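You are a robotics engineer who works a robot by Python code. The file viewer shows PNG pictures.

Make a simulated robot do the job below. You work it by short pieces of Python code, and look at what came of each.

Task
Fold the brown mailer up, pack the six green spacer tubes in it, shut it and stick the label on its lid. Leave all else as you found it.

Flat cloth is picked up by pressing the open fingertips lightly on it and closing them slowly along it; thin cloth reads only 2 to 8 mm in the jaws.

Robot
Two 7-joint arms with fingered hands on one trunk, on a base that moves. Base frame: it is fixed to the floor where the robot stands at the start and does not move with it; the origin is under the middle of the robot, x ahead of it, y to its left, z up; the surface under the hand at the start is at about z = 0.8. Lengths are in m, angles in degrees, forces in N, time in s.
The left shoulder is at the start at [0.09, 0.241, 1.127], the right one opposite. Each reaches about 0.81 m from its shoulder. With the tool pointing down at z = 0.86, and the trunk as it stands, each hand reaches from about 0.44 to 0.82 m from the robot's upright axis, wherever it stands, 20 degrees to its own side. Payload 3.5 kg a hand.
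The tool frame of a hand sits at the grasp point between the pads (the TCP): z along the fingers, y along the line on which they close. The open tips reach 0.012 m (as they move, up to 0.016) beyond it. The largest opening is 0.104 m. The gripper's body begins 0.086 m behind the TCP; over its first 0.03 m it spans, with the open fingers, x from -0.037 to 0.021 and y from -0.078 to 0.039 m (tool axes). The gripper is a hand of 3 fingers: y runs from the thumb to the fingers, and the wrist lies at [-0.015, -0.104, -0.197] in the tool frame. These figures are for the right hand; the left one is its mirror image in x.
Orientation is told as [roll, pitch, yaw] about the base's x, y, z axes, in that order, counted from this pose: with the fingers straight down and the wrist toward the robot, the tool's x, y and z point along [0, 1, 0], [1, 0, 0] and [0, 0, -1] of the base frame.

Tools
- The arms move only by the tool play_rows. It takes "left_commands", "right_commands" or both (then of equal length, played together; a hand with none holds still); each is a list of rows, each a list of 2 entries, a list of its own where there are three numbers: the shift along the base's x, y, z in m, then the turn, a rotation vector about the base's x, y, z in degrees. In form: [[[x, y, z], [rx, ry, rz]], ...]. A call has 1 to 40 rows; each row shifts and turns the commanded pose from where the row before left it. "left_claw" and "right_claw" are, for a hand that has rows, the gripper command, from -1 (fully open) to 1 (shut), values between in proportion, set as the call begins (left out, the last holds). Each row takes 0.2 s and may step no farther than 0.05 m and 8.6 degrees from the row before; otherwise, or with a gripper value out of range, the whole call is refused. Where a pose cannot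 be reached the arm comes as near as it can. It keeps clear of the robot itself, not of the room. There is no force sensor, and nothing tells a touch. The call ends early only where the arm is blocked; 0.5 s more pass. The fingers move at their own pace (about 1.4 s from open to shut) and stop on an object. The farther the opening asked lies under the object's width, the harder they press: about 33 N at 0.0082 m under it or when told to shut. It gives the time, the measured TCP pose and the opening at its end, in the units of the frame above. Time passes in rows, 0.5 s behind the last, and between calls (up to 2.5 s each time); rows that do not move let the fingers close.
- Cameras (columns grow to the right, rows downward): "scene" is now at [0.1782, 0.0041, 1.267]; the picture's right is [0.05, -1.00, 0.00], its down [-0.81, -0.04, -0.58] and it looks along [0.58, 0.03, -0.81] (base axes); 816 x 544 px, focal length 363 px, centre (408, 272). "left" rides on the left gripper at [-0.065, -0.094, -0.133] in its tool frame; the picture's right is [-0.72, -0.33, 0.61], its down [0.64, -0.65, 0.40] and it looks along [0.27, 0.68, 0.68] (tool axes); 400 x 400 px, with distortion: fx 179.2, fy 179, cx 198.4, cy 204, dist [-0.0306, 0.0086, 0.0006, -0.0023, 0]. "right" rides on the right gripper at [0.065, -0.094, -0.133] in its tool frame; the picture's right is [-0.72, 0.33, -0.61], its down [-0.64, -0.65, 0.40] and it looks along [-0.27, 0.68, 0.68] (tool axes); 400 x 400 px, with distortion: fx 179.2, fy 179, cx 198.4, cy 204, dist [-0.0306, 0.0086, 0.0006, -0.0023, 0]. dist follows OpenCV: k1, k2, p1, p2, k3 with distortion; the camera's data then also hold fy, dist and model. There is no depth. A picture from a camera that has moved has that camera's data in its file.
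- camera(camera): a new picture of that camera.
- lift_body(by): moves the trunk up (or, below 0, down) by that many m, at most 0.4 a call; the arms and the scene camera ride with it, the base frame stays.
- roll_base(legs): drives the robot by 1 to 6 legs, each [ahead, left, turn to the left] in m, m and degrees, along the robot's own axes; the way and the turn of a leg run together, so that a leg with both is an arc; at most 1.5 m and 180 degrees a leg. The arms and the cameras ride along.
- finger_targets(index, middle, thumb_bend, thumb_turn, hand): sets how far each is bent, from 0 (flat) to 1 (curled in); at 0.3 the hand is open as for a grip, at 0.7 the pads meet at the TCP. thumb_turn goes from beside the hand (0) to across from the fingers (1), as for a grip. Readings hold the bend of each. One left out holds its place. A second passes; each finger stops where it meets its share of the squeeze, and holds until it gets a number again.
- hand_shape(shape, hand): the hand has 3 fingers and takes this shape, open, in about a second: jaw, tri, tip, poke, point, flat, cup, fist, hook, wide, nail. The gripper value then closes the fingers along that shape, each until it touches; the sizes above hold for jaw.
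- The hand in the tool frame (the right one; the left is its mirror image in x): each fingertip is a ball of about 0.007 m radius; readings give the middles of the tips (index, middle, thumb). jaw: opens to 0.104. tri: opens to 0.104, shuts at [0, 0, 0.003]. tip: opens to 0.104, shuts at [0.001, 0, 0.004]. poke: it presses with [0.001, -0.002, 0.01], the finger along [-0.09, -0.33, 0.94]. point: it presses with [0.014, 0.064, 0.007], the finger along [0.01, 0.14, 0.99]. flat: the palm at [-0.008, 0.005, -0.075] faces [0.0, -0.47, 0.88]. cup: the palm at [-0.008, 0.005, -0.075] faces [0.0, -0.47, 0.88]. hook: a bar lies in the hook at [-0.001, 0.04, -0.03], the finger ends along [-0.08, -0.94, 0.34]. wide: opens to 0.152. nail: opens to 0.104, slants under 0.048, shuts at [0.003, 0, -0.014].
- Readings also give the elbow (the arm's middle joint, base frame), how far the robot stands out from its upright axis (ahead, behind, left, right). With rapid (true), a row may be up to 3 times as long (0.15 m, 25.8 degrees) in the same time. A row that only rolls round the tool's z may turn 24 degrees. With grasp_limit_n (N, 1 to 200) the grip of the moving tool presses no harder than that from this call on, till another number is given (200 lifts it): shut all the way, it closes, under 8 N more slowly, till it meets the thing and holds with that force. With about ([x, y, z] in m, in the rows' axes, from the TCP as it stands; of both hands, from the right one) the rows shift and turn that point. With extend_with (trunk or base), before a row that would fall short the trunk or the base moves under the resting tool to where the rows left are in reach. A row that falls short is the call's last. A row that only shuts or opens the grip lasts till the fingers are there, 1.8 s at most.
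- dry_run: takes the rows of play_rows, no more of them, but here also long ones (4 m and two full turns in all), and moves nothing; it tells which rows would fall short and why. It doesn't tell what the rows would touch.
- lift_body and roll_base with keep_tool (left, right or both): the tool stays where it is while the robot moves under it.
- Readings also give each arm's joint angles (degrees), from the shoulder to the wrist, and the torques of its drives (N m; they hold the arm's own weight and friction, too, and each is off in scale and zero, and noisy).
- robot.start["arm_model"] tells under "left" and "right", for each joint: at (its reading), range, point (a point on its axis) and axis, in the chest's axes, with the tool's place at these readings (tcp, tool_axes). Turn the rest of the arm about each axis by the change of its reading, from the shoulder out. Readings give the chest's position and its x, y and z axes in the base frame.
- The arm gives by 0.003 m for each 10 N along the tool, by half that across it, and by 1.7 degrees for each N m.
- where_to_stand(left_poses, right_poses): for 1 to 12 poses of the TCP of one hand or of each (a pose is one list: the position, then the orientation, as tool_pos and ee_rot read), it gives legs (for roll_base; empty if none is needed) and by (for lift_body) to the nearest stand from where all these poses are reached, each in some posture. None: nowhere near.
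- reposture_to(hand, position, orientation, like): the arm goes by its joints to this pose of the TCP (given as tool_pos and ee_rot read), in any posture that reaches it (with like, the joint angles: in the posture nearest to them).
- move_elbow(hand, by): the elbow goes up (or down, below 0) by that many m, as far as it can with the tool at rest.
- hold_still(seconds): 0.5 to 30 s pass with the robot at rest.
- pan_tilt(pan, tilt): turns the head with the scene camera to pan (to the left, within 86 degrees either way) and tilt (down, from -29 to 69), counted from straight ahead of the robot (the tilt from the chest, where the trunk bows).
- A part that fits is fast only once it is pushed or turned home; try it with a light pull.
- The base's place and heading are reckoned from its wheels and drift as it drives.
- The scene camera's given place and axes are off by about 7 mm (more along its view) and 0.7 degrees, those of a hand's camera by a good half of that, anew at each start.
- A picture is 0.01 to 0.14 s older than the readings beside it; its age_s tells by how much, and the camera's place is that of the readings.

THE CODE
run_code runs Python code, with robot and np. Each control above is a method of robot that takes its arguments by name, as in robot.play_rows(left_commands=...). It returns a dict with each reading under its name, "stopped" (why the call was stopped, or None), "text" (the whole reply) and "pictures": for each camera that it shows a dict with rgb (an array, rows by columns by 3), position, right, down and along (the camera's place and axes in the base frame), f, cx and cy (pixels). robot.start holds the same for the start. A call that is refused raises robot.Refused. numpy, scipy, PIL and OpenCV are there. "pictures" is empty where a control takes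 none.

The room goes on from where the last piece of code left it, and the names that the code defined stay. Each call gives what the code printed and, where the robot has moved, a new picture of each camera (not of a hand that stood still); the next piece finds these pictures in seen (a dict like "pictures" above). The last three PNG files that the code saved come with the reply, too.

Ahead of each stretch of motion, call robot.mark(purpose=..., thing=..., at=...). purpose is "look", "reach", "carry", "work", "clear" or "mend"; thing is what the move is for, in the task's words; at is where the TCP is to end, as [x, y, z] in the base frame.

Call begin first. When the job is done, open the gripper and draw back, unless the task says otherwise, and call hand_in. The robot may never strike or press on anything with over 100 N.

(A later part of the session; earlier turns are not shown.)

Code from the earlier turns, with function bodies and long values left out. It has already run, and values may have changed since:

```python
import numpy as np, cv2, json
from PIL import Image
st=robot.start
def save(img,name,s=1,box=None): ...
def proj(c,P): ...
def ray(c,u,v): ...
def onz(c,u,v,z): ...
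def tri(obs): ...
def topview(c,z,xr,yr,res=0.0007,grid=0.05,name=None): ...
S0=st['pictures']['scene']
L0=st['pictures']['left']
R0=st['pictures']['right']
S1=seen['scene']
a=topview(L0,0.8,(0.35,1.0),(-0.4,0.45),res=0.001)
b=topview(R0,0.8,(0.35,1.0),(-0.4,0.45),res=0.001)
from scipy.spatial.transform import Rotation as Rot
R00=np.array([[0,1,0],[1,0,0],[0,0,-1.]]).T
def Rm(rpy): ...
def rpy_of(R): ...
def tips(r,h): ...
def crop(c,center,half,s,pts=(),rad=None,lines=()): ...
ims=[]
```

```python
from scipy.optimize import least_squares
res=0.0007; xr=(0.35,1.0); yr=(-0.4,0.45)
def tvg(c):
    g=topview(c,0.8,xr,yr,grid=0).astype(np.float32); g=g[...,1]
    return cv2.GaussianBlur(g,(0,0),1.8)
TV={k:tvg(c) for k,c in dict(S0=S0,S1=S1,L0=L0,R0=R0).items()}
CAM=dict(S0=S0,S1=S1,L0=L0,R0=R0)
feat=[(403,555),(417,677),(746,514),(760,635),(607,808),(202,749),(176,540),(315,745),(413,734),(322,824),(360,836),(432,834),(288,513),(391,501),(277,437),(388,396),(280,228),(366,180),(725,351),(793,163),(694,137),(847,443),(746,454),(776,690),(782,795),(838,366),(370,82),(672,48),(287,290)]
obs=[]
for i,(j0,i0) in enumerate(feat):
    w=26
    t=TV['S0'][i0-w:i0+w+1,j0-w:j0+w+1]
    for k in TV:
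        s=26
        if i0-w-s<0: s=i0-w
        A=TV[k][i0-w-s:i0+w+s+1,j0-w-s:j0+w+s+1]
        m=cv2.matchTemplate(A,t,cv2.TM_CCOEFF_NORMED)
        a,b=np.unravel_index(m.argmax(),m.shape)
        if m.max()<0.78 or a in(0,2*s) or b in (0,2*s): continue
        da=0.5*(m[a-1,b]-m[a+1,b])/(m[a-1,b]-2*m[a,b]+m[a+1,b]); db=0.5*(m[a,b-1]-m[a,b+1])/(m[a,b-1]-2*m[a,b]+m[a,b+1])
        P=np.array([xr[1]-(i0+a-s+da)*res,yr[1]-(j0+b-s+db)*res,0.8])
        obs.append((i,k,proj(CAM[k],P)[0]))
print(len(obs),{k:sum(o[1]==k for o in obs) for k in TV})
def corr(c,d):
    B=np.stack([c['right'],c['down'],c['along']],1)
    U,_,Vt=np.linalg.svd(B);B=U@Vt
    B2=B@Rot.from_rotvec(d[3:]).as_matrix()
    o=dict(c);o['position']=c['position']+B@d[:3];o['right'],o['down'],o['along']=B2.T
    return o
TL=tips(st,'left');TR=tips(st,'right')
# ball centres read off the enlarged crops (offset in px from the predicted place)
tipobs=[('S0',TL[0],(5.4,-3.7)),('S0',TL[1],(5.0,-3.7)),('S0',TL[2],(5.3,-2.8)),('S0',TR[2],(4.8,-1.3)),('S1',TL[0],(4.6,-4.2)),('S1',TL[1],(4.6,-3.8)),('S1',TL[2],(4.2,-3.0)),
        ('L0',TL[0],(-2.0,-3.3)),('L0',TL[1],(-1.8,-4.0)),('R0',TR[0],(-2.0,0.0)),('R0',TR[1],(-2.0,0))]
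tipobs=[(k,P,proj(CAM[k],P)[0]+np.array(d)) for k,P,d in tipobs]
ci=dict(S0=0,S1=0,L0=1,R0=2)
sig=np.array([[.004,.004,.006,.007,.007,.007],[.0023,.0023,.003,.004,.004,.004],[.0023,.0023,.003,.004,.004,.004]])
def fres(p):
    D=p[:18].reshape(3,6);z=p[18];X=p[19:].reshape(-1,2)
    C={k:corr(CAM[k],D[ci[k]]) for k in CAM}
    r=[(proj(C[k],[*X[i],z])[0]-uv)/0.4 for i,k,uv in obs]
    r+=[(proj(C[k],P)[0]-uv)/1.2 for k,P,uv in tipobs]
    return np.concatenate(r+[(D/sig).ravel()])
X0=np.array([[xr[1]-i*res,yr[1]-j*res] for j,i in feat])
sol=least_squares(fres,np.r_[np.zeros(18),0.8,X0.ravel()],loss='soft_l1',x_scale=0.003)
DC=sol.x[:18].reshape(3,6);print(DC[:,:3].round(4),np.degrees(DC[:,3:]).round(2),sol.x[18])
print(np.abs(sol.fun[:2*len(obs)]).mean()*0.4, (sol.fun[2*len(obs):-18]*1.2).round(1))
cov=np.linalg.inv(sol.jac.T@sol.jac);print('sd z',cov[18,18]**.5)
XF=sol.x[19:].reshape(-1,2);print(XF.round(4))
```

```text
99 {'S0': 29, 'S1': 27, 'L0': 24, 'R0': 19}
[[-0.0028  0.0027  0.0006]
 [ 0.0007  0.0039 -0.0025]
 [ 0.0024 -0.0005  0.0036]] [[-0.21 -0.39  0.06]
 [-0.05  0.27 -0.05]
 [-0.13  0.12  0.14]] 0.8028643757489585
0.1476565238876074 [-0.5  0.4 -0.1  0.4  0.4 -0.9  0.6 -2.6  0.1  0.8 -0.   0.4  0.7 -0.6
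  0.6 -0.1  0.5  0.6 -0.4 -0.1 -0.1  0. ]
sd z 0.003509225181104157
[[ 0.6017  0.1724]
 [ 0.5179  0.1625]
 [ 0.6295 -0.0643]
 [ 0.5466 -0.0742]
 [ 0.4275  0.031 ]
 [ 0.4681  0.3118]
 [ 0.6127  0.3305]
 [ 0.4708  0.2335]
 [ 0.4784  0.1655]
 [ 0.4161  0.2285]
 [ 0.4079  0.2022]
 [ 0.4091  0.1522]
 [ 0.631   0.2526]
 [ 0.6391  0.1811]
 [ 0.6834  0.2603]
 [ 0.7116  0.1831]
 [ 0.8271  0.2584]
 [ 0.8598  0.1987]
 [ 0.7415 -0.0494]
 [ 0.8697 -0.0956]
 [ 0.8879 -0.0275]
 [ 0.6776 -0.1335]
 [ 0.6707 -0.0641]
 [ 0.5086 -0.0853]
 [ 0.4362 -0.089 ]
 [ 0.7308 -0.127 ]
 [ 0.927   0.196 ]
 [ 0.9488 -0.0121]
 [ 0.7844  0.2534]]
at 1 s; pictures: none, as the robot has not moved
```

```python
def cam(name,c=None):
    if c is None: c=robot.camera(camera=name)['pictures'][name]
    return corr(c,DC[dict(scene=0,left=1,right=2)[name]])
BOX=dict(o=np.array([0.5739,0.0491,0.803]),yaw=6.8)
def Rz(a): return Rot.from_euler('z',a,degrees=True).as_matrix()
def b2w(p): return BOX['o']+np.array(p,float)@Rz(BOX['yaw']).T
def w2b(p): return (np.array(p,float)-BOX['o'])@Rz(BOX['yaw'])
def boxview(c,W=0,ur=(-0.18,0.41),vr=(-0.3,0.3),res=0.0005,grid=0.02,name=None):
    xs=np.arange(ur[1],ur[0],-res); ys=np.arange(vr[1],vr[0],-res)
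    X,Y=np.meshgrid(xs,ys,indexing='ij')
    uv=proj(c,b2w(np.stack([X.ravel(),Y.ravel(),np.full(X.size,W)],1))).reshape(*X.shape,2).astype(np.float32)
    im=cv2.remap(c['rgb'],uv[...,0],uv[...,1],cv2.INTER_CUBIC)
    if grid:
        for x in np.arange(np.ceil(ur[0]/grid)*grid,ur[1],grid):
            i=int(round((ur[1]-x)/res)); cv2.putText(im,'%d'%round(x*1000),(0,i+4),0,0.4,(255,255,0),1)
            for y in np.arange(np.ceil(vr[0]/grid)*grid,vr[1],grid):
                j=int(round((vr[1]-y)/res)); cv2.drawMarker(im,(j,i),(0,255,255),cv2.MARKER_CROSS,5,1)
        for y in np.arange(np.ceil(vr[0]/grid)*grid,vr[1],grid):
            j=int(round((vr[1]-y)/res)); cv2.putText(im,'%d'%round(y*1000),(j-14,12),0,0.4,(255,255,0),1)
    if name: Image.fromarray(im).save(name)
    return im
cS0=cam('scene',S0);cS1=cam('scene',S1)
boxview(cS0,name='a.png')
from scipy.signal import find_peaks
for c in (cS0,cS1):
    g=boxview(c,grid=0)[...,1].astype(float); us=np.arange(0.41,-0.18,-0.0005); vs=np.arange(0.3,-0.3,-0.0005)
    def pk(pr,ax):
        pr=cv2.GaussianBlur(pr[:,None],(0,0),1.5)[:,0]; i,_=find_peaks(-pr,prominence=4); return (ax[i]*1000).round(1)
    print('U',pk(g[:,(np.abs(vs)<0.09)&(np.abs(vs)>0.02)].mean(1),us))
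    for a,b in [(-0.02,0.02),(0.03,0.05),(-0.14,-0.09),(0.09,0.14),(0.2,0.28)]:
        print('V',a,b,pk(g[(us>a)&(us<b)].mean(0),vs))
print((w2b(np.c_[XF,np.full(len(XF),.803)])*1000).round(1)[:,:2])
```

```text
U [ 388.5  376.5  305.   207.   151.    78.   -79.5 -146.  -153.5]
V -0.02 0.02 [ 245.   206.   199.   165.5  126.    49.5 -125.  -173.  -197.5 -204.5
 -248.5]
V 0.03 0.05 [ 278.5  268.5  230.5  205.5  199.   150.5  126.   120.5  -11.5 -120.
 -125.5 -150.  -168.5 -195. ]
V -0.14 -0.09 [ 199.   191.   122.5   20.5  -86.  -122.  -202.5]
V 0.09 0.14 [ 200.   192.5  123.5  -34.5 -111.  -121.  -199.  -228. ]
V 0.2 0.28 [ 114.5   59.    51.5   13.  -113.5 -180.  -256. ]
U [ 388.5  376.5  305.   207.   151.    78.   -79.5 -148.  -153.5]
V -0.02 0.02 [ 245.5  222.   206.   199.   165.   126.    56.5 -125. ]
V 0.03 0.05 [ 279.   268.5  230.5  206.   199.   143.   126.   120.5  -36.  -120.5
 -125.5 -197.5 -205.  -221.5 -237. ]
V -0.14 -0.09 [199.  122.5  20.5 -78. ]
V 0.09 0.14 [ 289.   269.5  200.   123.5   26.5 -121.  -198.5]
V 0.2 0.28 [ 114.5   74.5   51.5   13.  -113.5 -179. ]
[[  42.2  119.1]
 [ -42.2  119.3]
 [  41.8 -119.2]
 [ -41.7 -119.2]
 [-147.6   -0.6]
 [ -73.9  273.3]
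 [  71.8  274.9]
 [ -80.5  195.3]
 [ -81.   126.9]
 [-135.5  196.9]
 [-146.7  171.6]
 [-151.5  121.9]
 [  80.8  195.3]
 [  80.4  123.3]
 [ 133.7  196.8]
 [ 152.6  116.8]
 [ 276.2  177.9]
 [ 301.6  114.7]
 [ 154.8 -117.7]
 [ 276.6 -178.7]
 [ 302.7 -113.3]
 [  81.3 -193.6]
 [  82.7 -123.9]
 [ -80.8 -125.7]
 [-153.1 -120.8]
 [ 134.9 -193.4]
 [ 368.1  104.1]
 [ 365.  -105.1]
 [ 233.2  178. ]]
at 1 s; pictures: a.png
```

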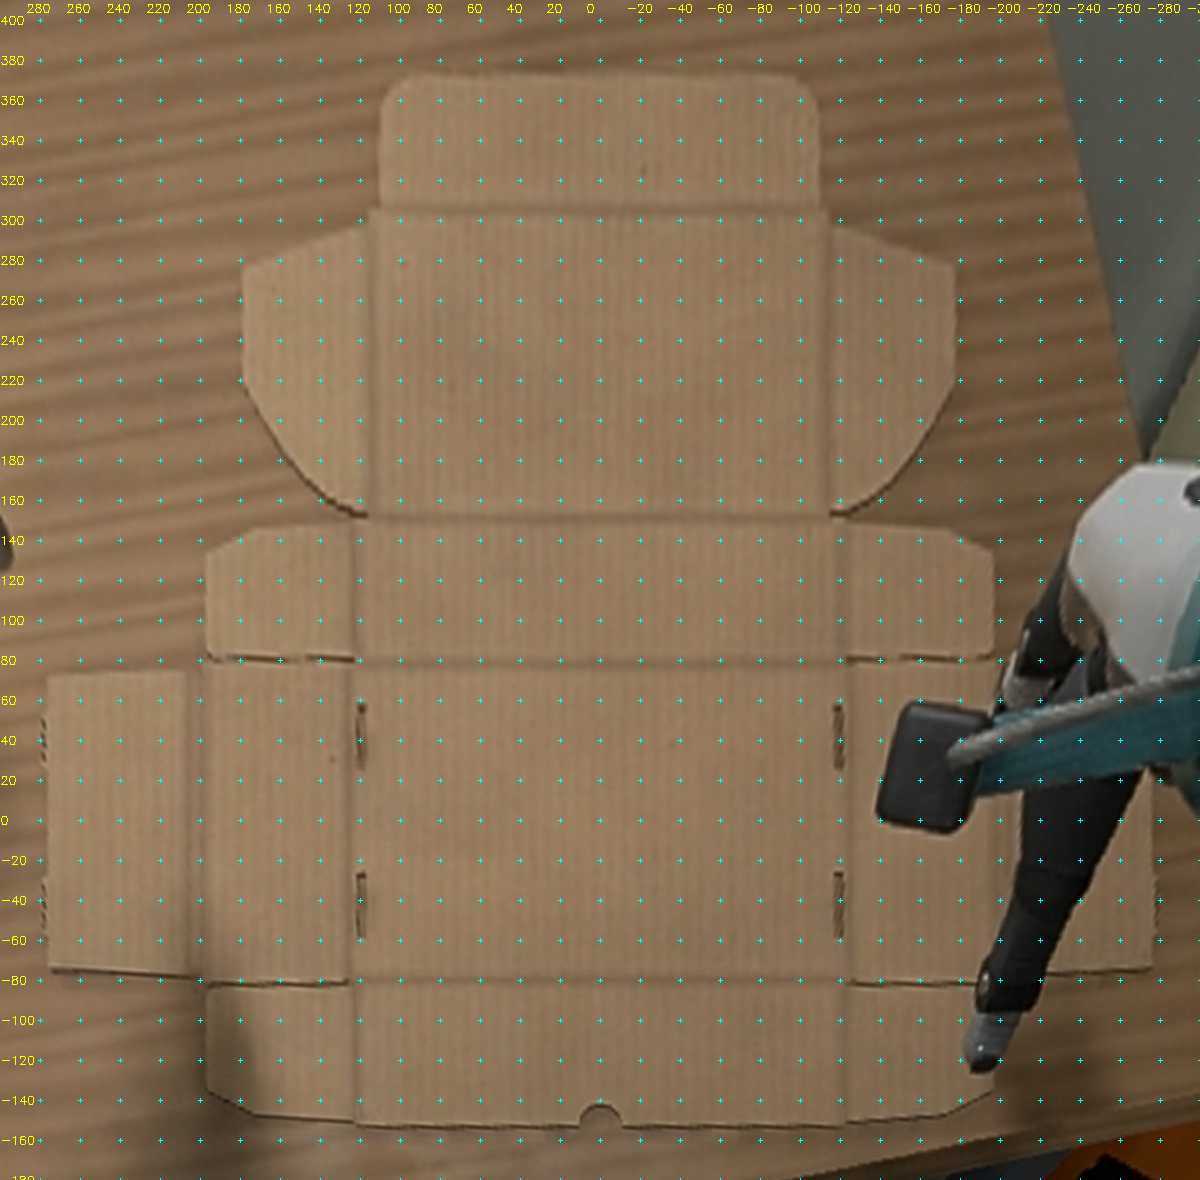

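```python
BOX['o']=b2w([-0.0007,0.0003,0])
AM=st['arm_model']
def fk(h,q,chest):
    m=AM[h]; R=np.eye(3); t=np.zeros(3); pts=[]
    for i in range(7):
        p=np.array(m['point'][i]); a=np.array(m['axis'][i]); a=a/np.linalg.norm(a)
        pts.append(R@p+t)
        Ri=Rot.from_rotvec(a*np.radians(q[i]-m['at'][i])).as_matrix()
        t=t+R@(p-Ri@p); R=R@Ri
    cp,cR=chest
    return cp+cR@(R@np.array(m['tcp'])+t), cR@R@np.array(m['tool_axes']).T, cp+np.array(pts)@cR.T
def chest_of(r): return np.array(r['chest position']),np.array(r['chest axes']).T
for h in('left','right'):
    p,R,pts=fk(h,st[h+'_joint angles'],chest_of(st)); print(p.round(4),rpy_of(R).round(1),pts.round(3), np.linalg.norm(np.diff(pts,axis=0),axis=1).round(3))
    print(((pts-p)@R).round(3))
def ik(h,p,R,chest,q0,margin=3):
    rg=np.array(AM[h]['range']);q0=np.clip(q0,rg[:,0]+margin+.1,rg[:,1]-margin-.1)
    def f(q):
        a,B,_=fk(h,q,chest); return np.r_[(a-p)*1000,np.degrees(Rot.from_matrix(B@R.T).as_rotvec())*3,(q-q0)*0.01]
    s=least_squares(f,q0,bounds=(rg[:,0]+margin,rg[:,1]-margin),max_nfev=60)
    return s.x,np.linalg.norm(s.fun[:6])
def RB(rpy): return Rz(BOX['yaw'])@Rm(rpy)
def pose(pb,rpyb): return list(b2w(pb).round(4))+list(rpy_of(RB(rpyb)).round(1))
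tests={'front':dict(right_poses=[pose([-0.135,-0.05,0.0],[0,0,0]),pose([-0.08,-0.05,0.07],[0,0,0])],left_poses=[pose([0,0.12,0.01],[0,0,-45])]),
 'lid':dict(right_poses=[pose([0.355,-0.06,0.0],[0,0,0]),pose([0.26,-0.06,0.21],[0,0,0])],left_poses=[pose([0,0.2,0.01],[0,0,-45])]),
 'side':dict(right_poses=[pose([0,-0.26,0.0],[0,0,90]),pose([0,-0.1,0.15],[0,0,90])],left_poses=[pose([0,0.26,0.0],[0,0,-90]),pose([0,0.1,0.15],[0,0,-90])])}
for k,v in tests.items():
    v={a:[[float(x) for x in p] for p in b] for a,b in v.items()}
    print(k,robot.where_to_stand(**v)['text'])
```

```text
[0.4452 0.2508 0.9653] [0.  0.1 0. ] [[0.091 0.174 1.127]
 [0.091 0.242 1.127]
 [0.131 0.305 1.076]
 [0.249 0.445 0.969]
 [0.297 0.393 1.03 ]
 [0.341 0.266 1.163]
 [0.374 0.266 1.119]] [0.067 0.091 0.213 0.094 0.189 0.055]
[[-0.076 -0.355 -0.161]
 [-0.009 -0.355 -0.161]
 [ 0.054 -0.315 -0.11 ]
 [ 0.195 -0.196 -0.003]
 [ 0.143 -0.148 -0.064]
 [ 0.015 -0.104 -0.197]
 [ 0.015 -0.071 -0.153]]
[ 0.46   -0.1089  0.9333] [0. 0. 0.] [[ 0.091 -0.172  1.127]
 [ 0.091 -0.24   1.127]
 [ 0.157 -0.283  1.083]
 [ 0.33  -0.364  0.989]
 [ 0.357 -0.285  1.031]
 [ 0.356 -0.124  1.131]
 [ 0.389 -0.124  1.087]] [0.067 0.091 0.213 0.094 0.189 0.055]
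[[-0.063 -0.37  -0.193]
 [-0.13  -0.37  -0.193]
 [-0.174 -0.303 -0.15 ]
 [-0.255 -0.13  -0.056]
 [-0.176 -0.103 -0.098]
 [-0.015 -0.104 -0.197]
 [-0.015 -0.071 -0.153]]
front legs: []
by: 0.0
lid legs: [[0.225, 0.0, 0.0], [0.0, 0.0, 30.0]]
by: 0.0
side legs: [[0.075, 0.0, 0.0]]
by: -0.1
at 1 s; pictures: scene
```

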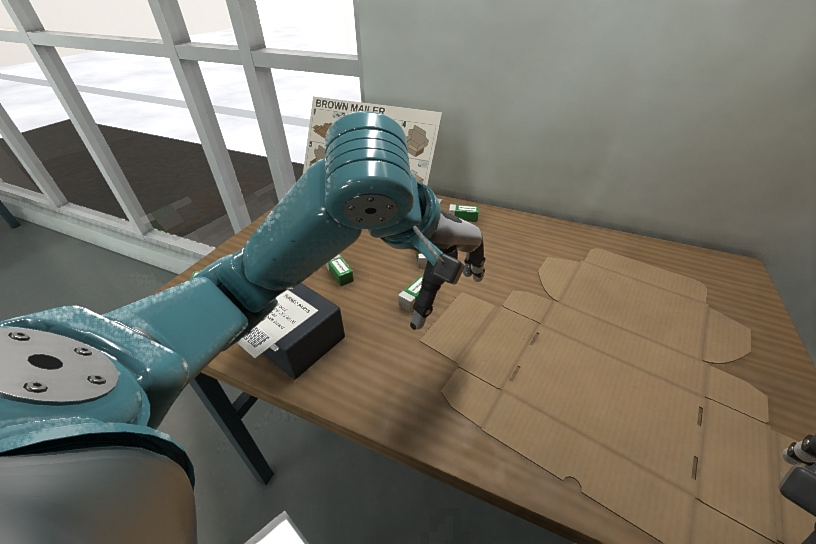

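```python
def stand_chest(dist,dz=0,side=0):
    cp,cR=chest_of(st); o=b2w([-dist,side,0]);o[2]=0
    return o+Rz(BOX['yaw'])@(cp-[0.003,0,0]+[0,0,dz]), Rz(BOX['yaw'])@cR
cand=[('right',[-0.135,-0.05,0.0],[0,0,0]),('right',[-0.09,-0.05,0.07],[0,0,0]),('right',[0.275,-0.135,0.0],[0,0,0]),('right',[0.2,-0.135,0.17],[0,0,0]),('right',[0.06,-0.135,0.21],[0,0,0]),('right',[-0.07,-0.135,0.16],[0,0,0]),
('right',[0,-0.26,0],[0,0,90]),('right',[0,-0.26,0],[0,0,60]),('right',[0,-0.1,0.15],[0,0,90]),('right',[0,-0.1,0.02],[0,0,90]),('right',[0.09,-0.19,0.04],[0,0,60]),('right',[-0.09,-0.19,0.04],[0,0,60]),
('left',[0,0.2,0.01],[0,0,0]),('left',[0,0.2,0.01],[0,0,-30]),('left',[0,0.08,0.01],[0,0,-45])]
for dist,dz in[(0.47,0),(0.44,0),(0.47,0.08)]:
    ch=stand_chest(dist,dz);print(dist,dz)
    for h,p,o in cand:
        q,e=ik(h,b2w(p),RB(o),ch,np.array(st[h+'_joint angles']))
        print(' ',h,p,o,q.round(0),round(e,1),'elbow',w2b(fk(h,q,ch)[2][3]).round(2))
```

```text
0.47 0
  right [-0.135, -0.05, 0.0] [0, 0, 0] [  73.   21. -101.  139.   22. -112.  110.] 0.0 elbow [-0.13 -0.32  0.18]
  right [-0.09, -0.05, 0.07] [0, 0, 0] [  82.   23.  -87.  138.   37. -112.  103.] 0.0 elbow [-0.11 -0.33  0.23]
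  right [0.275, -0.135, 0.0] [0, 0, 0] [ 80.   3. -54.  31.  34. -54.  27.] 0.0 elbow [-0.1  -0.23  0.23]
  right [0.2, -0.135, 0.17] [0, 0, 0] [ 84.  20. -52.  78.  39. -89.  41.] 0.0 elbow [-0.1  -0.32  0.26]
  right [0.06, -0.135, 0.21] [0, 0, 0] [  80.   29.  -47.  115.   46. -112.   58.] 0.0 elbow [-0.12 -0.37  0.24]
  right [-0.07, -0.135, 0.16] [0, 0, 0] [  88.   39.  -66.  141.   59. -112.   88.] 12.4 elbow [-0.13 -0.41  0.28]
  right [0, -0.26, 0] [0, 0, 90] [ 50.  53. -41.  95.  95. -79. -64.] 0.0 elbow [-0.24 -0.47  0.18]
  right [0, -0.26, 0] [0, 0, 60] [ 34.  56. -28. 109.  78. -66. -31.] 0.0 elbow [-0.29 -0.48  0.17]
  right [0, -0.1, 0.15] [0, 0, 90] [  64.   26.  -32.  105.   82. -100.  -30.] 0.0 elbow [-0.15 -0.36  0.18]
  right [0, -0.1, 0.02] [0, 0, 90] [ 52.  31. -42. 101.  76. -84. -42.] 0.0 elbow [-0.19 -0.38  0.13]
  right [0.09, -0.19, 0.04] [0, 0, 60] [ 55.  37. -36.  92.  71. -77. -28.] 0.0 elbow [-0.19 -0.41  0.16]
  right [-0.09, -0.19, 0.04] [0, 0, 60] [ 48.  70. -51. 136.  70. -56.  -1.] 0.0 elbow [-0.29 -0.51  0.23]
  left [0, 0.2, 0.01] [0, 0, 0] [ 34.  39. -36. 129.  20. -92.  49.] 0.0 elbow [-0.27  0.42  0.11]
  left [0, 0.2, 0.01] [0, 0, -30] [ 32.  45. -29. 124.  43. -76.  16.] 0.0 elbow [-0.28  0.44  0.12]
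  left [0, 0.08, 0.01] [0, 0, -45] [ 43.  29. -43. 118.  40. -80.  11.] 0.0 elbow [-0.22  0.37  0.1 ]
0.44 0
  right [-0.135, -0.05, 0.0] [0, 0, 0] [  84.   13. -113.  141.   31. -112.  127.] 4.1 elbow [-0.07 -0.28  0.22]
  right [-0.09, -0.05, 0.07] [0, 0, 0] [  89.   19.  -95.  141.   44. -112.  115.] 4.5 elbow [-0.06 -0.31  0.26]
  right [0.275, -0.135, 0.0] [0, 0, 0] [ 75.  12. -59.  53.  33. -61.  38.] 0.0 elbow [-0.08 -0.28  0.2 ]
  right [0.2, -0.135, 0.17] [0, 0, 0] [ 82.  23. -52.  88.  39. -93.  45.] 0.0 elbow [-0.08 -0.34  0.25]
  right [0.06, -0.135, 0.21] [0, 0, 0] [  84.   33.  -52.  122.   52. -112.   66.] 0.0 elbow [-0.09 -0.38  0.26]
  right [-0.07, -0.135, 0.16] [0, 0, 0] [  95.   37.  -71.  141.   68. -112.   95.] 28.9 elbow [-0.09 -0.4   0.3 ]
  right [0, -0.26, 0] [0, 0, 90] [ 39.  53. -30. 102.  92. -81. -62.] 0.0 elbow [-0.24 -0.47  0.17]
  right [0, -0.26, 0] [0, 0, 60] [ 33.  65. -33. 116.  81. -58. -27.] 0.0 elbow [-0.28 -0.51  0.2 ]
  right [0, -0.1, 0.15] [0, 0, 90] [  61.   27.  -31.  113.   83. -101.  -25.] 0.0 elbow [-0.13 -0.36  0.16]
  right [0, -0.1, 0.02] [0, 0, 90] [ 49.  34. -42. 109.  76. -83. -38.] 0.0 elbow [-0.18 -0.39  0.13]
  right [0.09, -0.19, 0.04] [0, 0, 60] [ 52.  41. -36. 101.  71. -76. -23.] 0.0 elbow [-0.18 -0.43  0.16]
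  right [-0.09, -0.19, 0.04] [0, 0, 60] [ 50.  75. -57. 141.  68. -52.   3.] 2.8 elbow [-0.28 -0.52  0.25]
  left [0, 0.2, 0.01] [0, 0, 0] [ 30.  42. -36. 135.  19. -94.  52.] 0.0 elbow [-0.25  0.43  0.11]
  left [0, 0.2, 0.01] [0, 0, -30] [ 27.  48. -28. 131.  41. -75.  20.] 0.0 elbow [-0.27  0.46  0.13]
  left [0, 0.08, 0.01] [0, 0, -45] [ 40.  31. -44. 125.  38. -81.  15.] 0.0 elbow [-0.2   0.38  0.1 ]
0.47 0.08
  right [-0.135, -0.05, 0.0] [0, 0, 0] [  44.   25.  -88.  128.   -4. -103.   87.] 0.0 elbow [-0.23 -0.34  0.16]
  right [-0.09, -0.05, 0.07] [0, 0, 0] [  53.   24.  -78.  132.    9. -109.   82.] 0.0 elbow [-0.19 -0.33  0.19]
  right [0.275, -0.135, 0.0] [0, 0, 0] [ 76.  -5. -48.  11.  29. -36.  22.] 10.8 elbow [-0.1  -0.19  0.3 ]
  right [0.2, -0.135, 0.17] [0, 0, 0] [ 76.  20. -55.  78.  34. -81.  43.] 0.0 elbow [-0.11 -0.32  0.29]
  right [0.06, -0.135, 0.21] [0, 0, 0] [  70.   32.  -52.  118.   38. -103.   60.] 0.0 elbow [-0.14 -0.38  0.28]
  right [-0.07, -0.135, 0.16] [0, 0, 0] [  64.   37.  -63.  141.   35. -112.   78.] 12.1 elbow [-0.17 -0.4   0.26]
  right [0, -0.26, 0] [0, 0, 90] [ 41.  46. -36.  86.  88. -77. -74.] 0.0 elbow [-0.25 -0.44  0.22]
  right [0, -0.26, 0] [0, 0, 60] [ 30.  52. -33. 100.  76. -57. -39.] 0.0 elbow [-0.3  -0.47  0.22]
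  right [0, -0.1, 0.15] [0, 0, 90] [ 56.  30. -38. 104.  79. -90. -37.] 0.0 elbow [-0.17 -0.37  0.23]
  right [0, -0.1, 0.02] [0, 0, 90] [ 49.  32. -50.  93.  75. -72. -50.] 0.0 elbow [-0.2  -0.38  0.2 ]
  right [0.09, -0.19, 0.04] [0, 0, 60] [ 50.  35. -40.  85.  69. -67. -35.] 0.0 elbow [-0.21 -0.4   0.22]
  right [-0.09, -0.19, 0.04] [0, 0, 60] [ 47.  67. -66. 128.  59. -44.  -2.] 0.0 elbow [-0.29 -0.51  0.3 ]
  left [0, 0.2, 0.01] [0, 0, 0] [ 26.  38. -40. 120.  12. -78.  50.] 0.0 elbow [-0.3   0.41  0.17]
  left [0, 0.2, 0.01] [0, 0, -30] [ 25.  43. -33. 115.  36. -63.  13.] 0.0 elbow [-0.3   0.44  0.18]
  left [0, 0.08, 0.01] [0, 0, -45] [ 37.  29. -48. 109.  35. -66.   8.] 0.0 elbow [-0.25  0.37  0.17]
at 1 s; pictures: none, as the robot has not moved
```

```python
for n,(u,v,z) in dict(cab1=(562,345,0),cab2=(680,540,0),leg=(490,412,0),baseFront=(410,502,0.3),baseFront2=(410,502,0.15),tblFR=(624,292,.8),tblF=(0,462,.8),tblBR=(465,79,.8),tblB=(140,124,.8),white=(60,538,0.3),board=(690,290,0.0),board2=(645,328,0)).items():
    print(n,onz(cS0,u,v,z).round(3))
for n,(u,v,z) in dict(legL=(267,480,0),white=(285,513,0.0),white2=(285,513,0.3),tblFL=(180,350,.8),tblBL=(300,185,.8)).items():
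    print(n,onz(cS1,u,v,z).round(3))
topview(cS1,0.8,(0.1,1.0),(0.1,1.0),res=0.0008,name='a.png')
```

```text
cab1 [ 0.773 -0.528  0.   ]
cab2 [ 0.199 -0.746  0.   ]
leg [ 0.516 -0.242  0.   ]
baseFront [0.229 0.011 0.3  ]
baseFront2 [0.237 0.012 0.15 ]
tblFR [ 0.488 -0.299  0.8  ]
tblF [0.214 0.483 0.8  ]
tblBR [ 1.116 -0.082  0.8  ]
tblB [0.883 0.652 0.8  ]
white [0.121 0.761 0.3  ]
board [ 1.048 -1.099  0.   ]
board2 [ 0.862 -0.859  0.   ]
legL [0.197 0.724 0.   ]
white [0.183 0.599 0.   ]
white2 [0.179 0.474 0.3  ]
tblFL [0.188 0.598 0.8  ]
tblBL [0.67  0.949 0.8  ]
at 1 s; pictures: a.png
```

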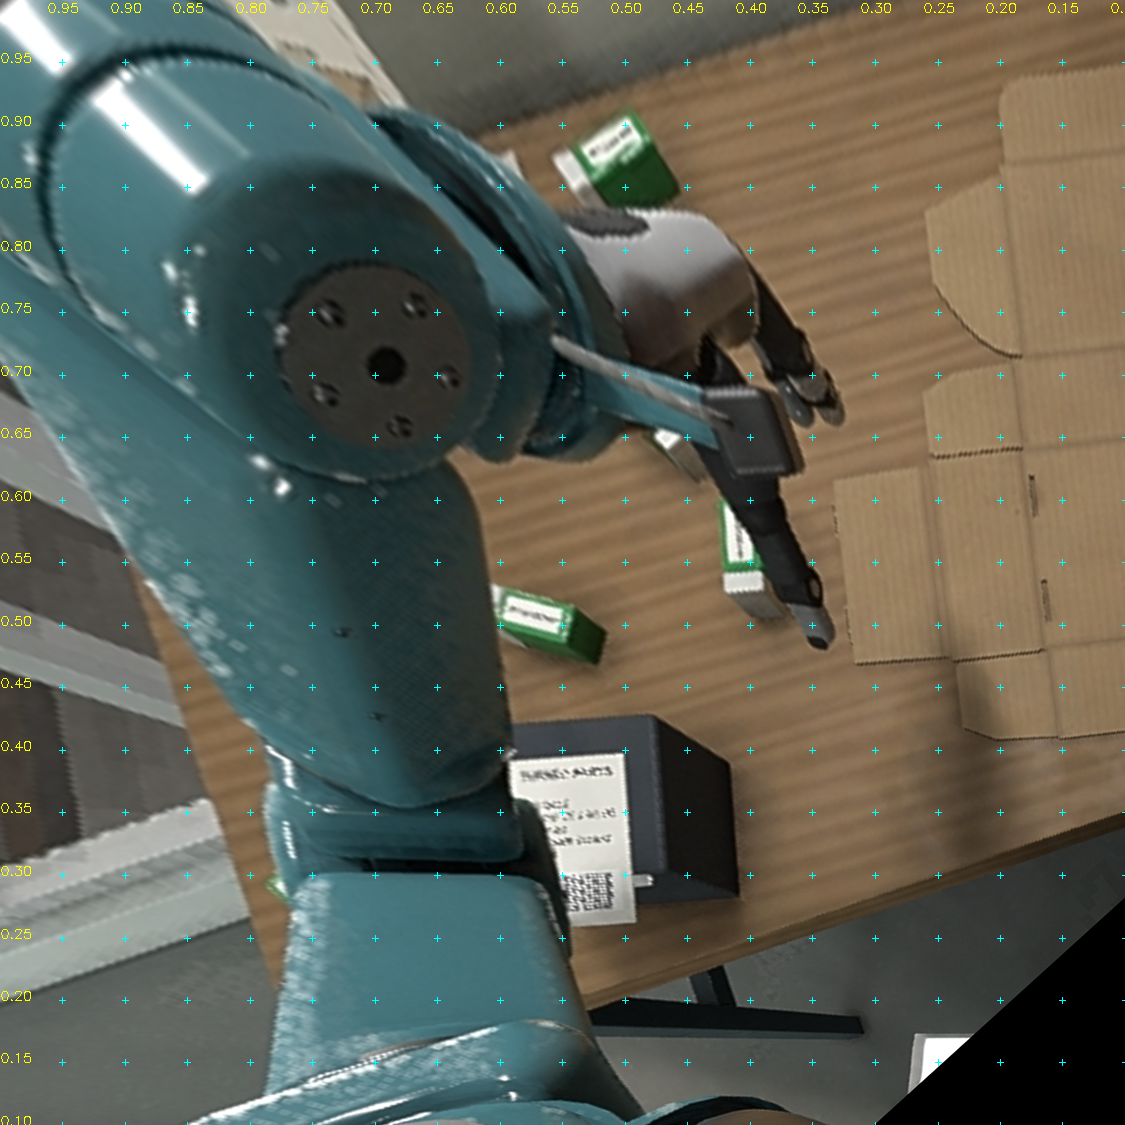

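```python
LOG=[]
def brief(r):
    global last
    last=r; LOG.append(r)
    print('t',r['t'],'stopped',r['stopped'])
    for h in('left','right'):
        print(' ',h,'pos',r[h+'_tool_pos'],'box',(w2b(r[h+'_tool_pos'])*1000).round(1),'rot',r[h+'_ee_rot'],'w',r[h+'_gripper_width'],r[h+'_shape'],r[h+'_bend'],'q',r[h+'_joint angles'],'elb',r[h+'_elbow'])
robot.mark(purpose="reach",thing="brown mailer",at=[0.52,0.29,1.0])
r=robot.lift_body(by=0.04); print(r['chest position'],r['chest axes']); brief(r)
r=robot.roll_base(legs=[[0.105,-0.008,7.0]]); print(r['text']); brief(r)
```

```text
[0.0578, -0.0009, 1.1706] [[0.9874, 0.0, -0.1584], [0.0, 1.0, 0.0], [0.1584, 0.0, 0.9874]]
t 2.6 stopped None
  left pos [0.4446, 0.2493, 1.006] box [-104.   213.8  203. ] rot [0.0, 0.0, 0.1] w 0.1039 jaw [0.3, 0.3, 0.3, 0.97] q [49.3, 45.0, -20.3, 137.0, 47.6, -112.6, 47.9] elb [0.2386, 0.4467, 1.0146]
  right pos [0.4598, -0.1101, 0.9727] box [-131.4 -144.9  169.7] rot [0.0, 0.1, -0.1] w 0.1034 jaw [0.3, 0.3, 0.3, 0.97] q [63.4, 26.9, -50.9, 129.2, 33.8, -115.1, 65.3] elb [0.3155, -0.359, 1.0197]
t: 4.2
left_tool_pos: [0.5172, 0.2998, 1.0065]
left_ee_rot: [0.0, 0.0, 6.8]
left_gripper_width: 0.1039
left_shape: jaw
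left_bend: [0.3, 0.3, 0.3, 0.97]
left_fingertips: [[-0.0061, 0.058, 0.003], [0.0112, 0.0584, 0.0035], [0.0, -0.0588, 0.0025]]
left_joint angles: [49.2, 45.0, -20.4, 136.9, 47.5, -112.5, 47.8]
left_joint torques: [6.61, 4.36, 3.87, 0.97, -0.49, 0.29, 0.09]
left_elbow: [0.2914, 0.4694, 1.0168]
right_tool_pos: [0.5747, -0.0567, 0.9736]
right_ee_rot: [0.0, -0.1, 6.8]
right_gripper_width: 0.1034
right_shape: jaw
right_bend: [0.3, 0.3, 0.3, 0.97]
right_fingertips: [[0.0062, 0.0578, 0.0033], [-0.0113, 0.0588, 0.0038], [0.0001, -0.058, 0.0016]]
right_joint angles: [63.4, 26.8, -50.9, 129.3, 33.8, -115.2, 65.3]
right_joint torques: [8.61, 0.48, 3.2, 2.4, -0.77, 0.41, 0.12]
right_elbow: [0.4594, -0.3191, 1.02]
trunk travel left (down, up): [-0.264, 0.49]
robot x, y, heading: [0.1058, -0.0035, 6.9]
stands out: [0.535, 0.24, 0.521, 0.428]
chest position: [0.1612, 0.0055, 1.17]
chest axes: [[0.9805, 0.1173, -0.1575], [-0.1188, 0.9929, 0.0], [0.1564, 0.0187, 0.9875]]
head pan, tilt: [42.0, 40.0]
t 4.2 stopped None
  left pos [0.5172, 0.2998, 1.0065] box [-25.9 255.3 203.5] rot [0.0, 0.0, 6.8] w 0.1039 jaw [0.3, 0.3, 0.3, 0.97] q [49.2, 45.0, -20.4, 136.9, 47.5, -112.5, 47.8] elb [0.2914, 0.4694, 1.0168]
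  right pos [0.5747, -0.0567, 0.9736] box [ -11.  -105.5  170.6] rot [0.0, -0.1, 6.8] w 0.1034 jaw [0.3, 0.3, 0.3, 0.97] q [63.4, 26.8, -50.9, 129.3, 33.8, -115.2, 65.3] elb [0.4594, -0.3191, 1.02]
at 4 s; pictures: scene, right, left
```

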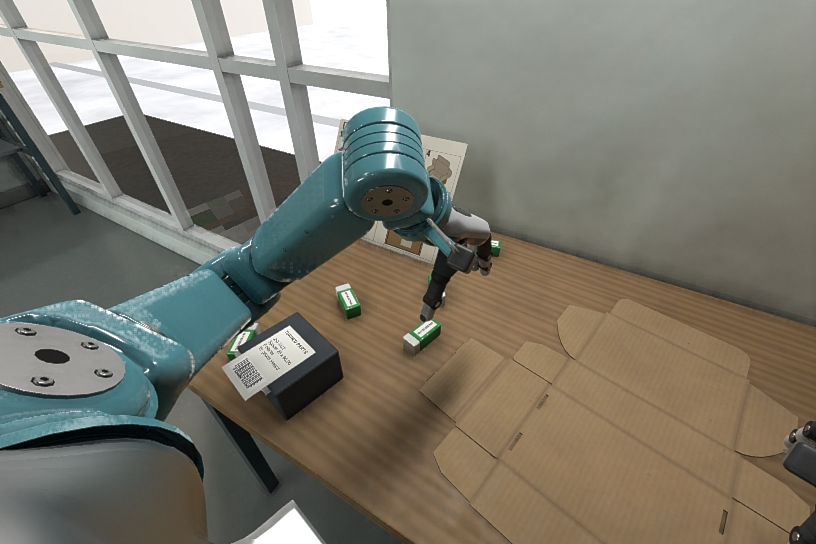

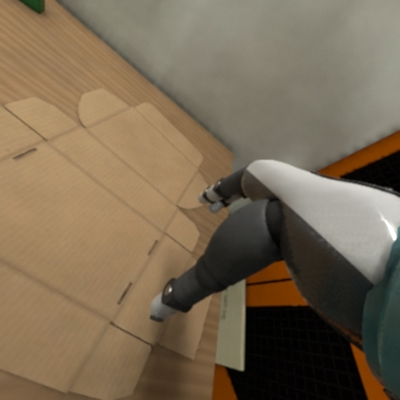

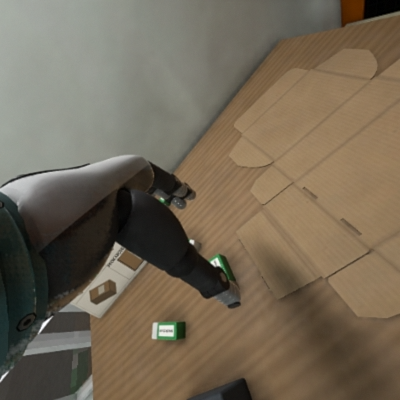

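```python
# hinged model of the blank (mm, flat coordinates U,V); hinge = point, axis, parent
def mir(P): return [(u,-v) for u,v in P]
PAN={'base':([(-78.8,-125.5),(-78.8,125.5),(78.8,125.5),(78.8,-125.5)],None,None,None),
 'F':([(-78.8,-122.3),(-151.7,-122.3),(-151.7,-11),(-142,0),(-151.7,11),(-151.7,122.3),(-78.8,122.3)],'base',(-78.8,0),(0,1)),
 'B':([(78.8,-122.3),(151.7,-122.3),(151.7,122.3),(78.8,122.3)],'base',(78.8,0),(0,-1)),
 'lid':([(151.7,-114),(305.7,-114),(305.7,114),(151.7,114)],'B',(151.7,0),(0,-1)),
 'tuck':([(305.7,-110),(358,-110),(370,-105),(374,-93),(374,93),(370,105),(358,110),(305.7,110)],'lid',(305.7,0),(0,-1))}
ear=[(81,122.3),(149.5,122.3),(146.5,172),(134.5,197),(82,197)]
dust=[(154,114),(156,126),(164,142),(185,160),(220,178),(277,178),(299,114)]
for s,f,sg in(('L',lambda P:P,1),('R',mir,-1)):
    PAN['eB'+s]=(f(ear),'B',(0,sg*122.3),(sg,0))
    PAN['eF'+s]=(f([(-u,v) for u,v in ear]),'F',(0,sg*122.3),(sg,0))
    PAN['d'+s]=(f(dust),'lid',(0,sg*114),(sg,0))
    PAN['o'+s]=(f([(-79.5,125.5),(-79.5,198.6),(79.5,198.6),(79.5,125.5)]),'base',(0,sg*125.5),(sg,0))
    PAN['s'+s]=(f([(-77,198.6),(-77,205.2),(77,205.2),(77,198.6)]),'o'+s,(0,sg*198.6),(sg,0))
    PAN['i'+s]=(f([(-76.5,205.2),(-72.5,276),(-56,276),(-55,279),(-29,279),(-28,276),(28,276),(29,279),(55,279),(56,276),(72.5,276),(76.5,205.2)]),'s'+s,(0,sg*205.2),(sg,0))
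ANG={k:0. for k in PAN}
def ptf(k,ang):
    poly,par,hp,ax=PAN[k]
    if par is None: return np.eye(3),np.zeros(3)
    R,t=ptf(par,ang); p=np.array([*hp,-1.5])/1000
    Ri=Rot.from_rotvec(np.array([*ax,0.])*np.radians(ang[k])).as_matrix()
    return R@Ri,t+R@(p-Ri@p)
def ppt(k,P,ang=None):
    R,t=ptf(k,ANG if ang is None else {**ANG,**ang}); P=np.array(P,float)/1000
    return P@R.T+t
def wire(ang=None,w=0,only=None):
    L=[]
    for k in (only or PAN):
        P=b2w(ppt(k,[(u,v,w) for u,v in PAN[k][0]],ang))
        L+=[(P[i],P[(i+1)%len(P)]) for i in range(len(P))]
    for sg in(1,-1):
        for a in(1,-1): L.append((b2w([a*.026,sg*.1193,0]),b2w([a*.058,sg*.1193,0])))
    return L
def show(c,name,ctr=None,half=None,s=2,ang=None,w=0,pts=(),rad=None,lines=True,only=None):
    H,W=c['rgb'].shape[:2]
    q=(W//2,H//2) if ctr is None else (proj(c,b2w(ctr))[0] if len(ctr)==3 else ctr)
    im=crop(c,q,half or (W//2,H//2),s,pts,rad,wire(ang,w,only) if lines else ())
    if name: Image.fromarray(im).save(name)
    return im
TEMPL=boxview(cS0,grid=0)[...,1].astype(np.float32)
FB=np.array([[42,119.3],[-42,119.3],[42,-119.3],[-42,-119.3],[-147,0],[-73,273],[72,274],[-80,195],[-80,126],[-135,197],[81,195],[81,123],[134,197],[153,117],[277,178],[302,114],[155,-118],[277,-178],[303,-113],[82,-124],[-80,-126],[135,-194]])
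def regflat(c,sel=None,thr=0.8,s=30):
    g=cv2.GaussianBlur(boxview(c,grid=0)[...,1].astype(np.float32),(0,0),2);T=cv2.GaussianBlur(TEMPL,(0,0),2);A=[];Bq=[]
    for u,v in (FB if sel is None else FB[sel]):
        i0=int((410-u)*2);j0=int((300-v)*2);w=22
        if j0-w-s<0 or i0+w+s>=g.shape[0]: continue
        m=cv2.matchTemplate(g[i0-w-s:i0+w+s+1,j0-w-s:j0+w+s+1],T[i0-w:i0+w+1,j0-w:j0+w+1],cv2.TM_CCOEFF_NORMED)
        a,b=np.unravel_index(m.argmax(),m.shape)
        if m.max()>thr and 0<a<2*s and 0<b<2*s: A.append((u,v));Bq.append((u-(a-s)/2,v-(b-s)/2))
    A=np.array(A,np.float32);Bq=np.array(Bq,np.float32)
    M,inl=cv2.estimateAffinePartial2D(A,Bq,ransacReprojThreshold=2)
    return dict(n=int(inl.sum()),du=round(M[0,2],1),dv=round(M[1,2],1),yaw=round(np.degrees(np.arctan2(M[1,0],M[0,0])),2),scale=round(np.hypot(M[0,0],M[1,0]),4))
for n in('scene','left','right'): print(n,regflat(cam(n,seen[n])))
show(cam('scene',seen['scene']),'a.png')

from scipy.spatial.transform import Slerp
CMD={h:[np.array(last[h+'_tool_pos']),Rm(last[h+'_ee_rot'])] for h in('left','right')}
def sync(h): CMD[h]=[np.array(last[h+'_tool_pos']),Rm(last[h+'_ee_rot'])]
def path(h,wps,v=0.03,w=7.0,n=None):
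    # wps: (world position, world R[, step]) ; returns poses, evenly spread along the polyline
    P=[CMD[h][0]]+[np.array(x[0],float) for x in wps];Rs=[CMD[h][1]]+[x[1] for x in wps]
    c=[0]
    for i,x in enumerate(wps):
        vv=x[2] if len(x)>2 else v
        c.append(c[-1]+max(np.linalg.norm(P[i+1]-P[i])/vv,np.degrees(Rot.from_matrix(Rs[i+1]@Rs[i].T).magnitude())/w,1e-4))
    N=max(1,int(np.ceil(c[-1]-1e-6)))
    if n: N=max(N,n)
    ts=np.linspace(0,c[-1],N+1)[1:]; ts[-1]=c[-1]; sl=Slerp(c,Rot.from_matrix(np.array(Rs)));P=np.array(P)
    return [(np.array([np.interp(t,c,P[:,k]) for k in range(3)]),sl(t).as_matrix()) for t in ts]
def torows(h,poses):
    p,R=CMD[h];rows=[]
    for q,S in poses:
        rows.append([[float(x) for x in q-p],[float(x) for x in np.degrees(Rot.from_matrix(S@R.T).as_rotvec())]]);p,R=q,S
    return rows
def go(left=None,right=None,v=0.03,w=7.0,dry=False,quiet=False,**kw):
    W={h:x for h,x in(('left',left),('right',right)) if x is not None}
    N=max(len(path(h,x,v,w)) for h,x in W.items())
    PS={h:path(h,x,v,w,N) for h,x in W.items()}
    if dry:
        print(robot.dry_run(**{h+'_commands':torows(h,PS[h]) for h in W})['text']);return
    for k in range(0,N,40):
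        r=robot.play_rows(**{h+'_commands':torows(h,PS[h][k:k+40]) for h in W},**(kw if k==0 else {}))
        for h in W: CMD[h]=list(PS[h][k:k+40][-1])
        if r['stopped']: break
    global last
    if quiet: last=r;LOG.append(r)
    else: brief(r)
    for h in W:
        e=np.array(r[h+'_tool_pos'])-CMD[h][0];er=np.degrees(Rot.from_matrix(Rm(r[h+'_ee_rot'])@CMD[h][1].T).as_rotvec())
        if not quiet: print('  err',h,(e@Rz(BOX['yaw'])*1000).round(1),er.round(1))
    if r['stopped']: print(r['text'][:600])
    return r
def B(p,rpy,v=None):
    x=(b2w(np.array(p)/1000),RB(rpy)); return x if v is None else x+(v,)
def mark(pur,thing,p): robot.mark(purpose=pur,thing=thing,at=[round(float(x),3) for x in p])
def tb(h): return (w2b(tips(last,h))*1000).round(1)
```

```text
scene {'n': 17, 'du': np.float64(-0.0), 'dv': np.float64(-1.2), 'yaw': np.float64(-0.16), 'scale': np.float64(0.9997)}
left {'n': 13, 'du': np.float64(-0.1), 'dv': np.float64(-3.4), 'yaw': np.float64(-0.08), 'scale': np.float64(1.0023)}
right {'n': 11, 'du': np.float64(1.1), 'dv': np.float64(-0.1), 'yaw': np.float64(-0.14), 'scale': np.float64(1.0085)}
at 4 s; pictures: a.png
```

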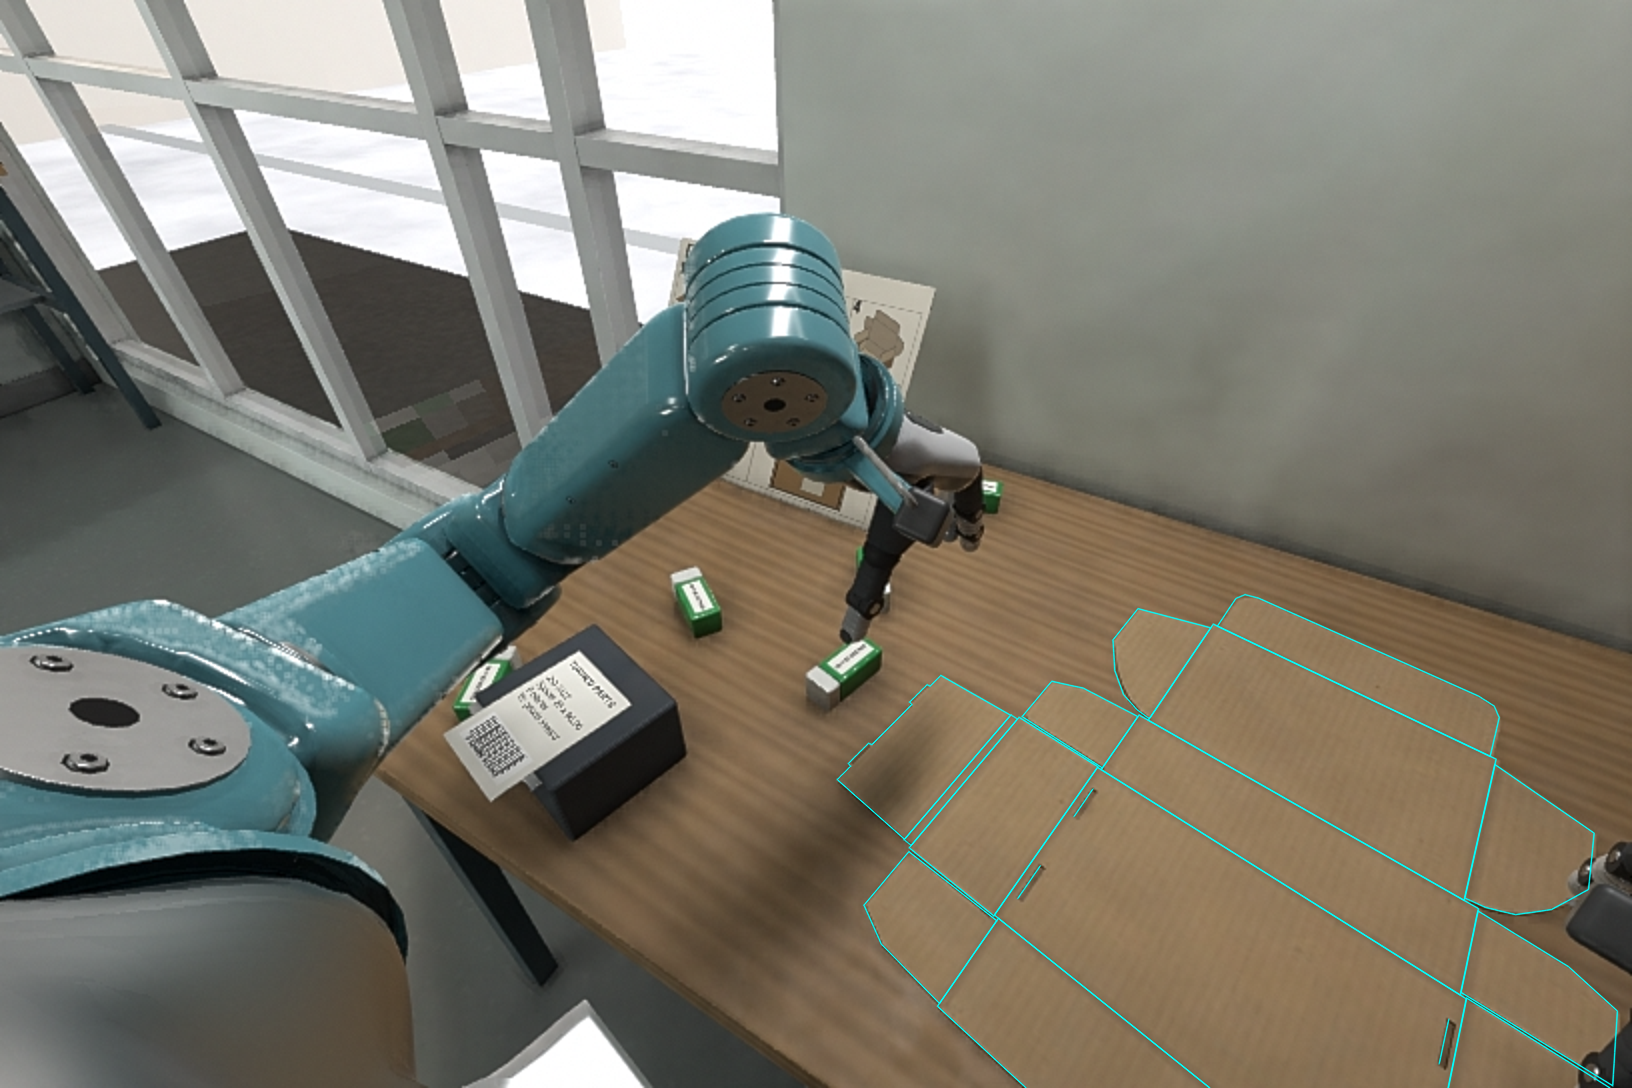

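```python
BOX['o']=b2w([0,-0.0013,0]);BOX['yaw']-=0.14
mark("reach","brown mailer: hold its base, get under the front wall",b2w([-0.145,-0.06,0.04]))
r=robot.hand_shape(shape='nail',hand='right'); print(r['right_fingertips'],r['right_bend'])
r=go(left=[B([20,60,25],[0,0,-60])],right=[B([-145,-60,40],[0,0,15])],right_claw=0.25)
print(r['right_fingertips'],r['left_fingertips'],r['chest position'])
S2=cam('scene',r['pictures']['scene'] if 'scene' in r['pictures'] else None)
save(S2['rgb'],'a.png',7,(320,105,490,285))
```

```text
[[0.001, 0.0575, 0.0026], [-0.0088, -0.0025, -0.0449], [0.0001, -0.058, 0.0016]] [0.31, 0.92, 0.3, 0.97]
t 7.4 stopped None
  left pos [0.5861, 0.1089, 0.8299] box [19.8 59.  26.9] rot [-0.1, 0.1, -53.6] w 0.1039 jaw [0.3, 0.3, 0.3, 0.97] q [50.3, 27.2, -51.5, 102.0, 53.7, -69.4, -6.7] elb [0.3341, 0.3859, 0.9684]
  right pos [0.4416, -0.0293, 0.8479] box [-139.8  -61.5   44.9] rot [0.0, 0.1, 21.4] w 0.0402 nail [0.65, 0.93, 0.43, 1.0] q [53.5, 32.2, -83.3, 143.4, 13.0, -103.0, 77.4] elb [0.4149, -0.3426, 0.9775]
  err left [-0.2 -1.   1.9] [ 0.   0.1 -0.3]
  err right [ 5.2 -1.5  4.9] [-0.   0.1 -0.3]
[[0.0014, 0.0274, -0.014], [-0.01, -0.0042, -0.0467], [0.0021, -0.0277, -0.0149]] [[-0.0061, 0.058, 0.003], [0.0112, 0.0584, 0.0035], [0.0, -0.0588, 0.0025]] [0.1625, 0.0048, 1.1687]
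at 7 s; pictures: scene, right, left, a.png
```

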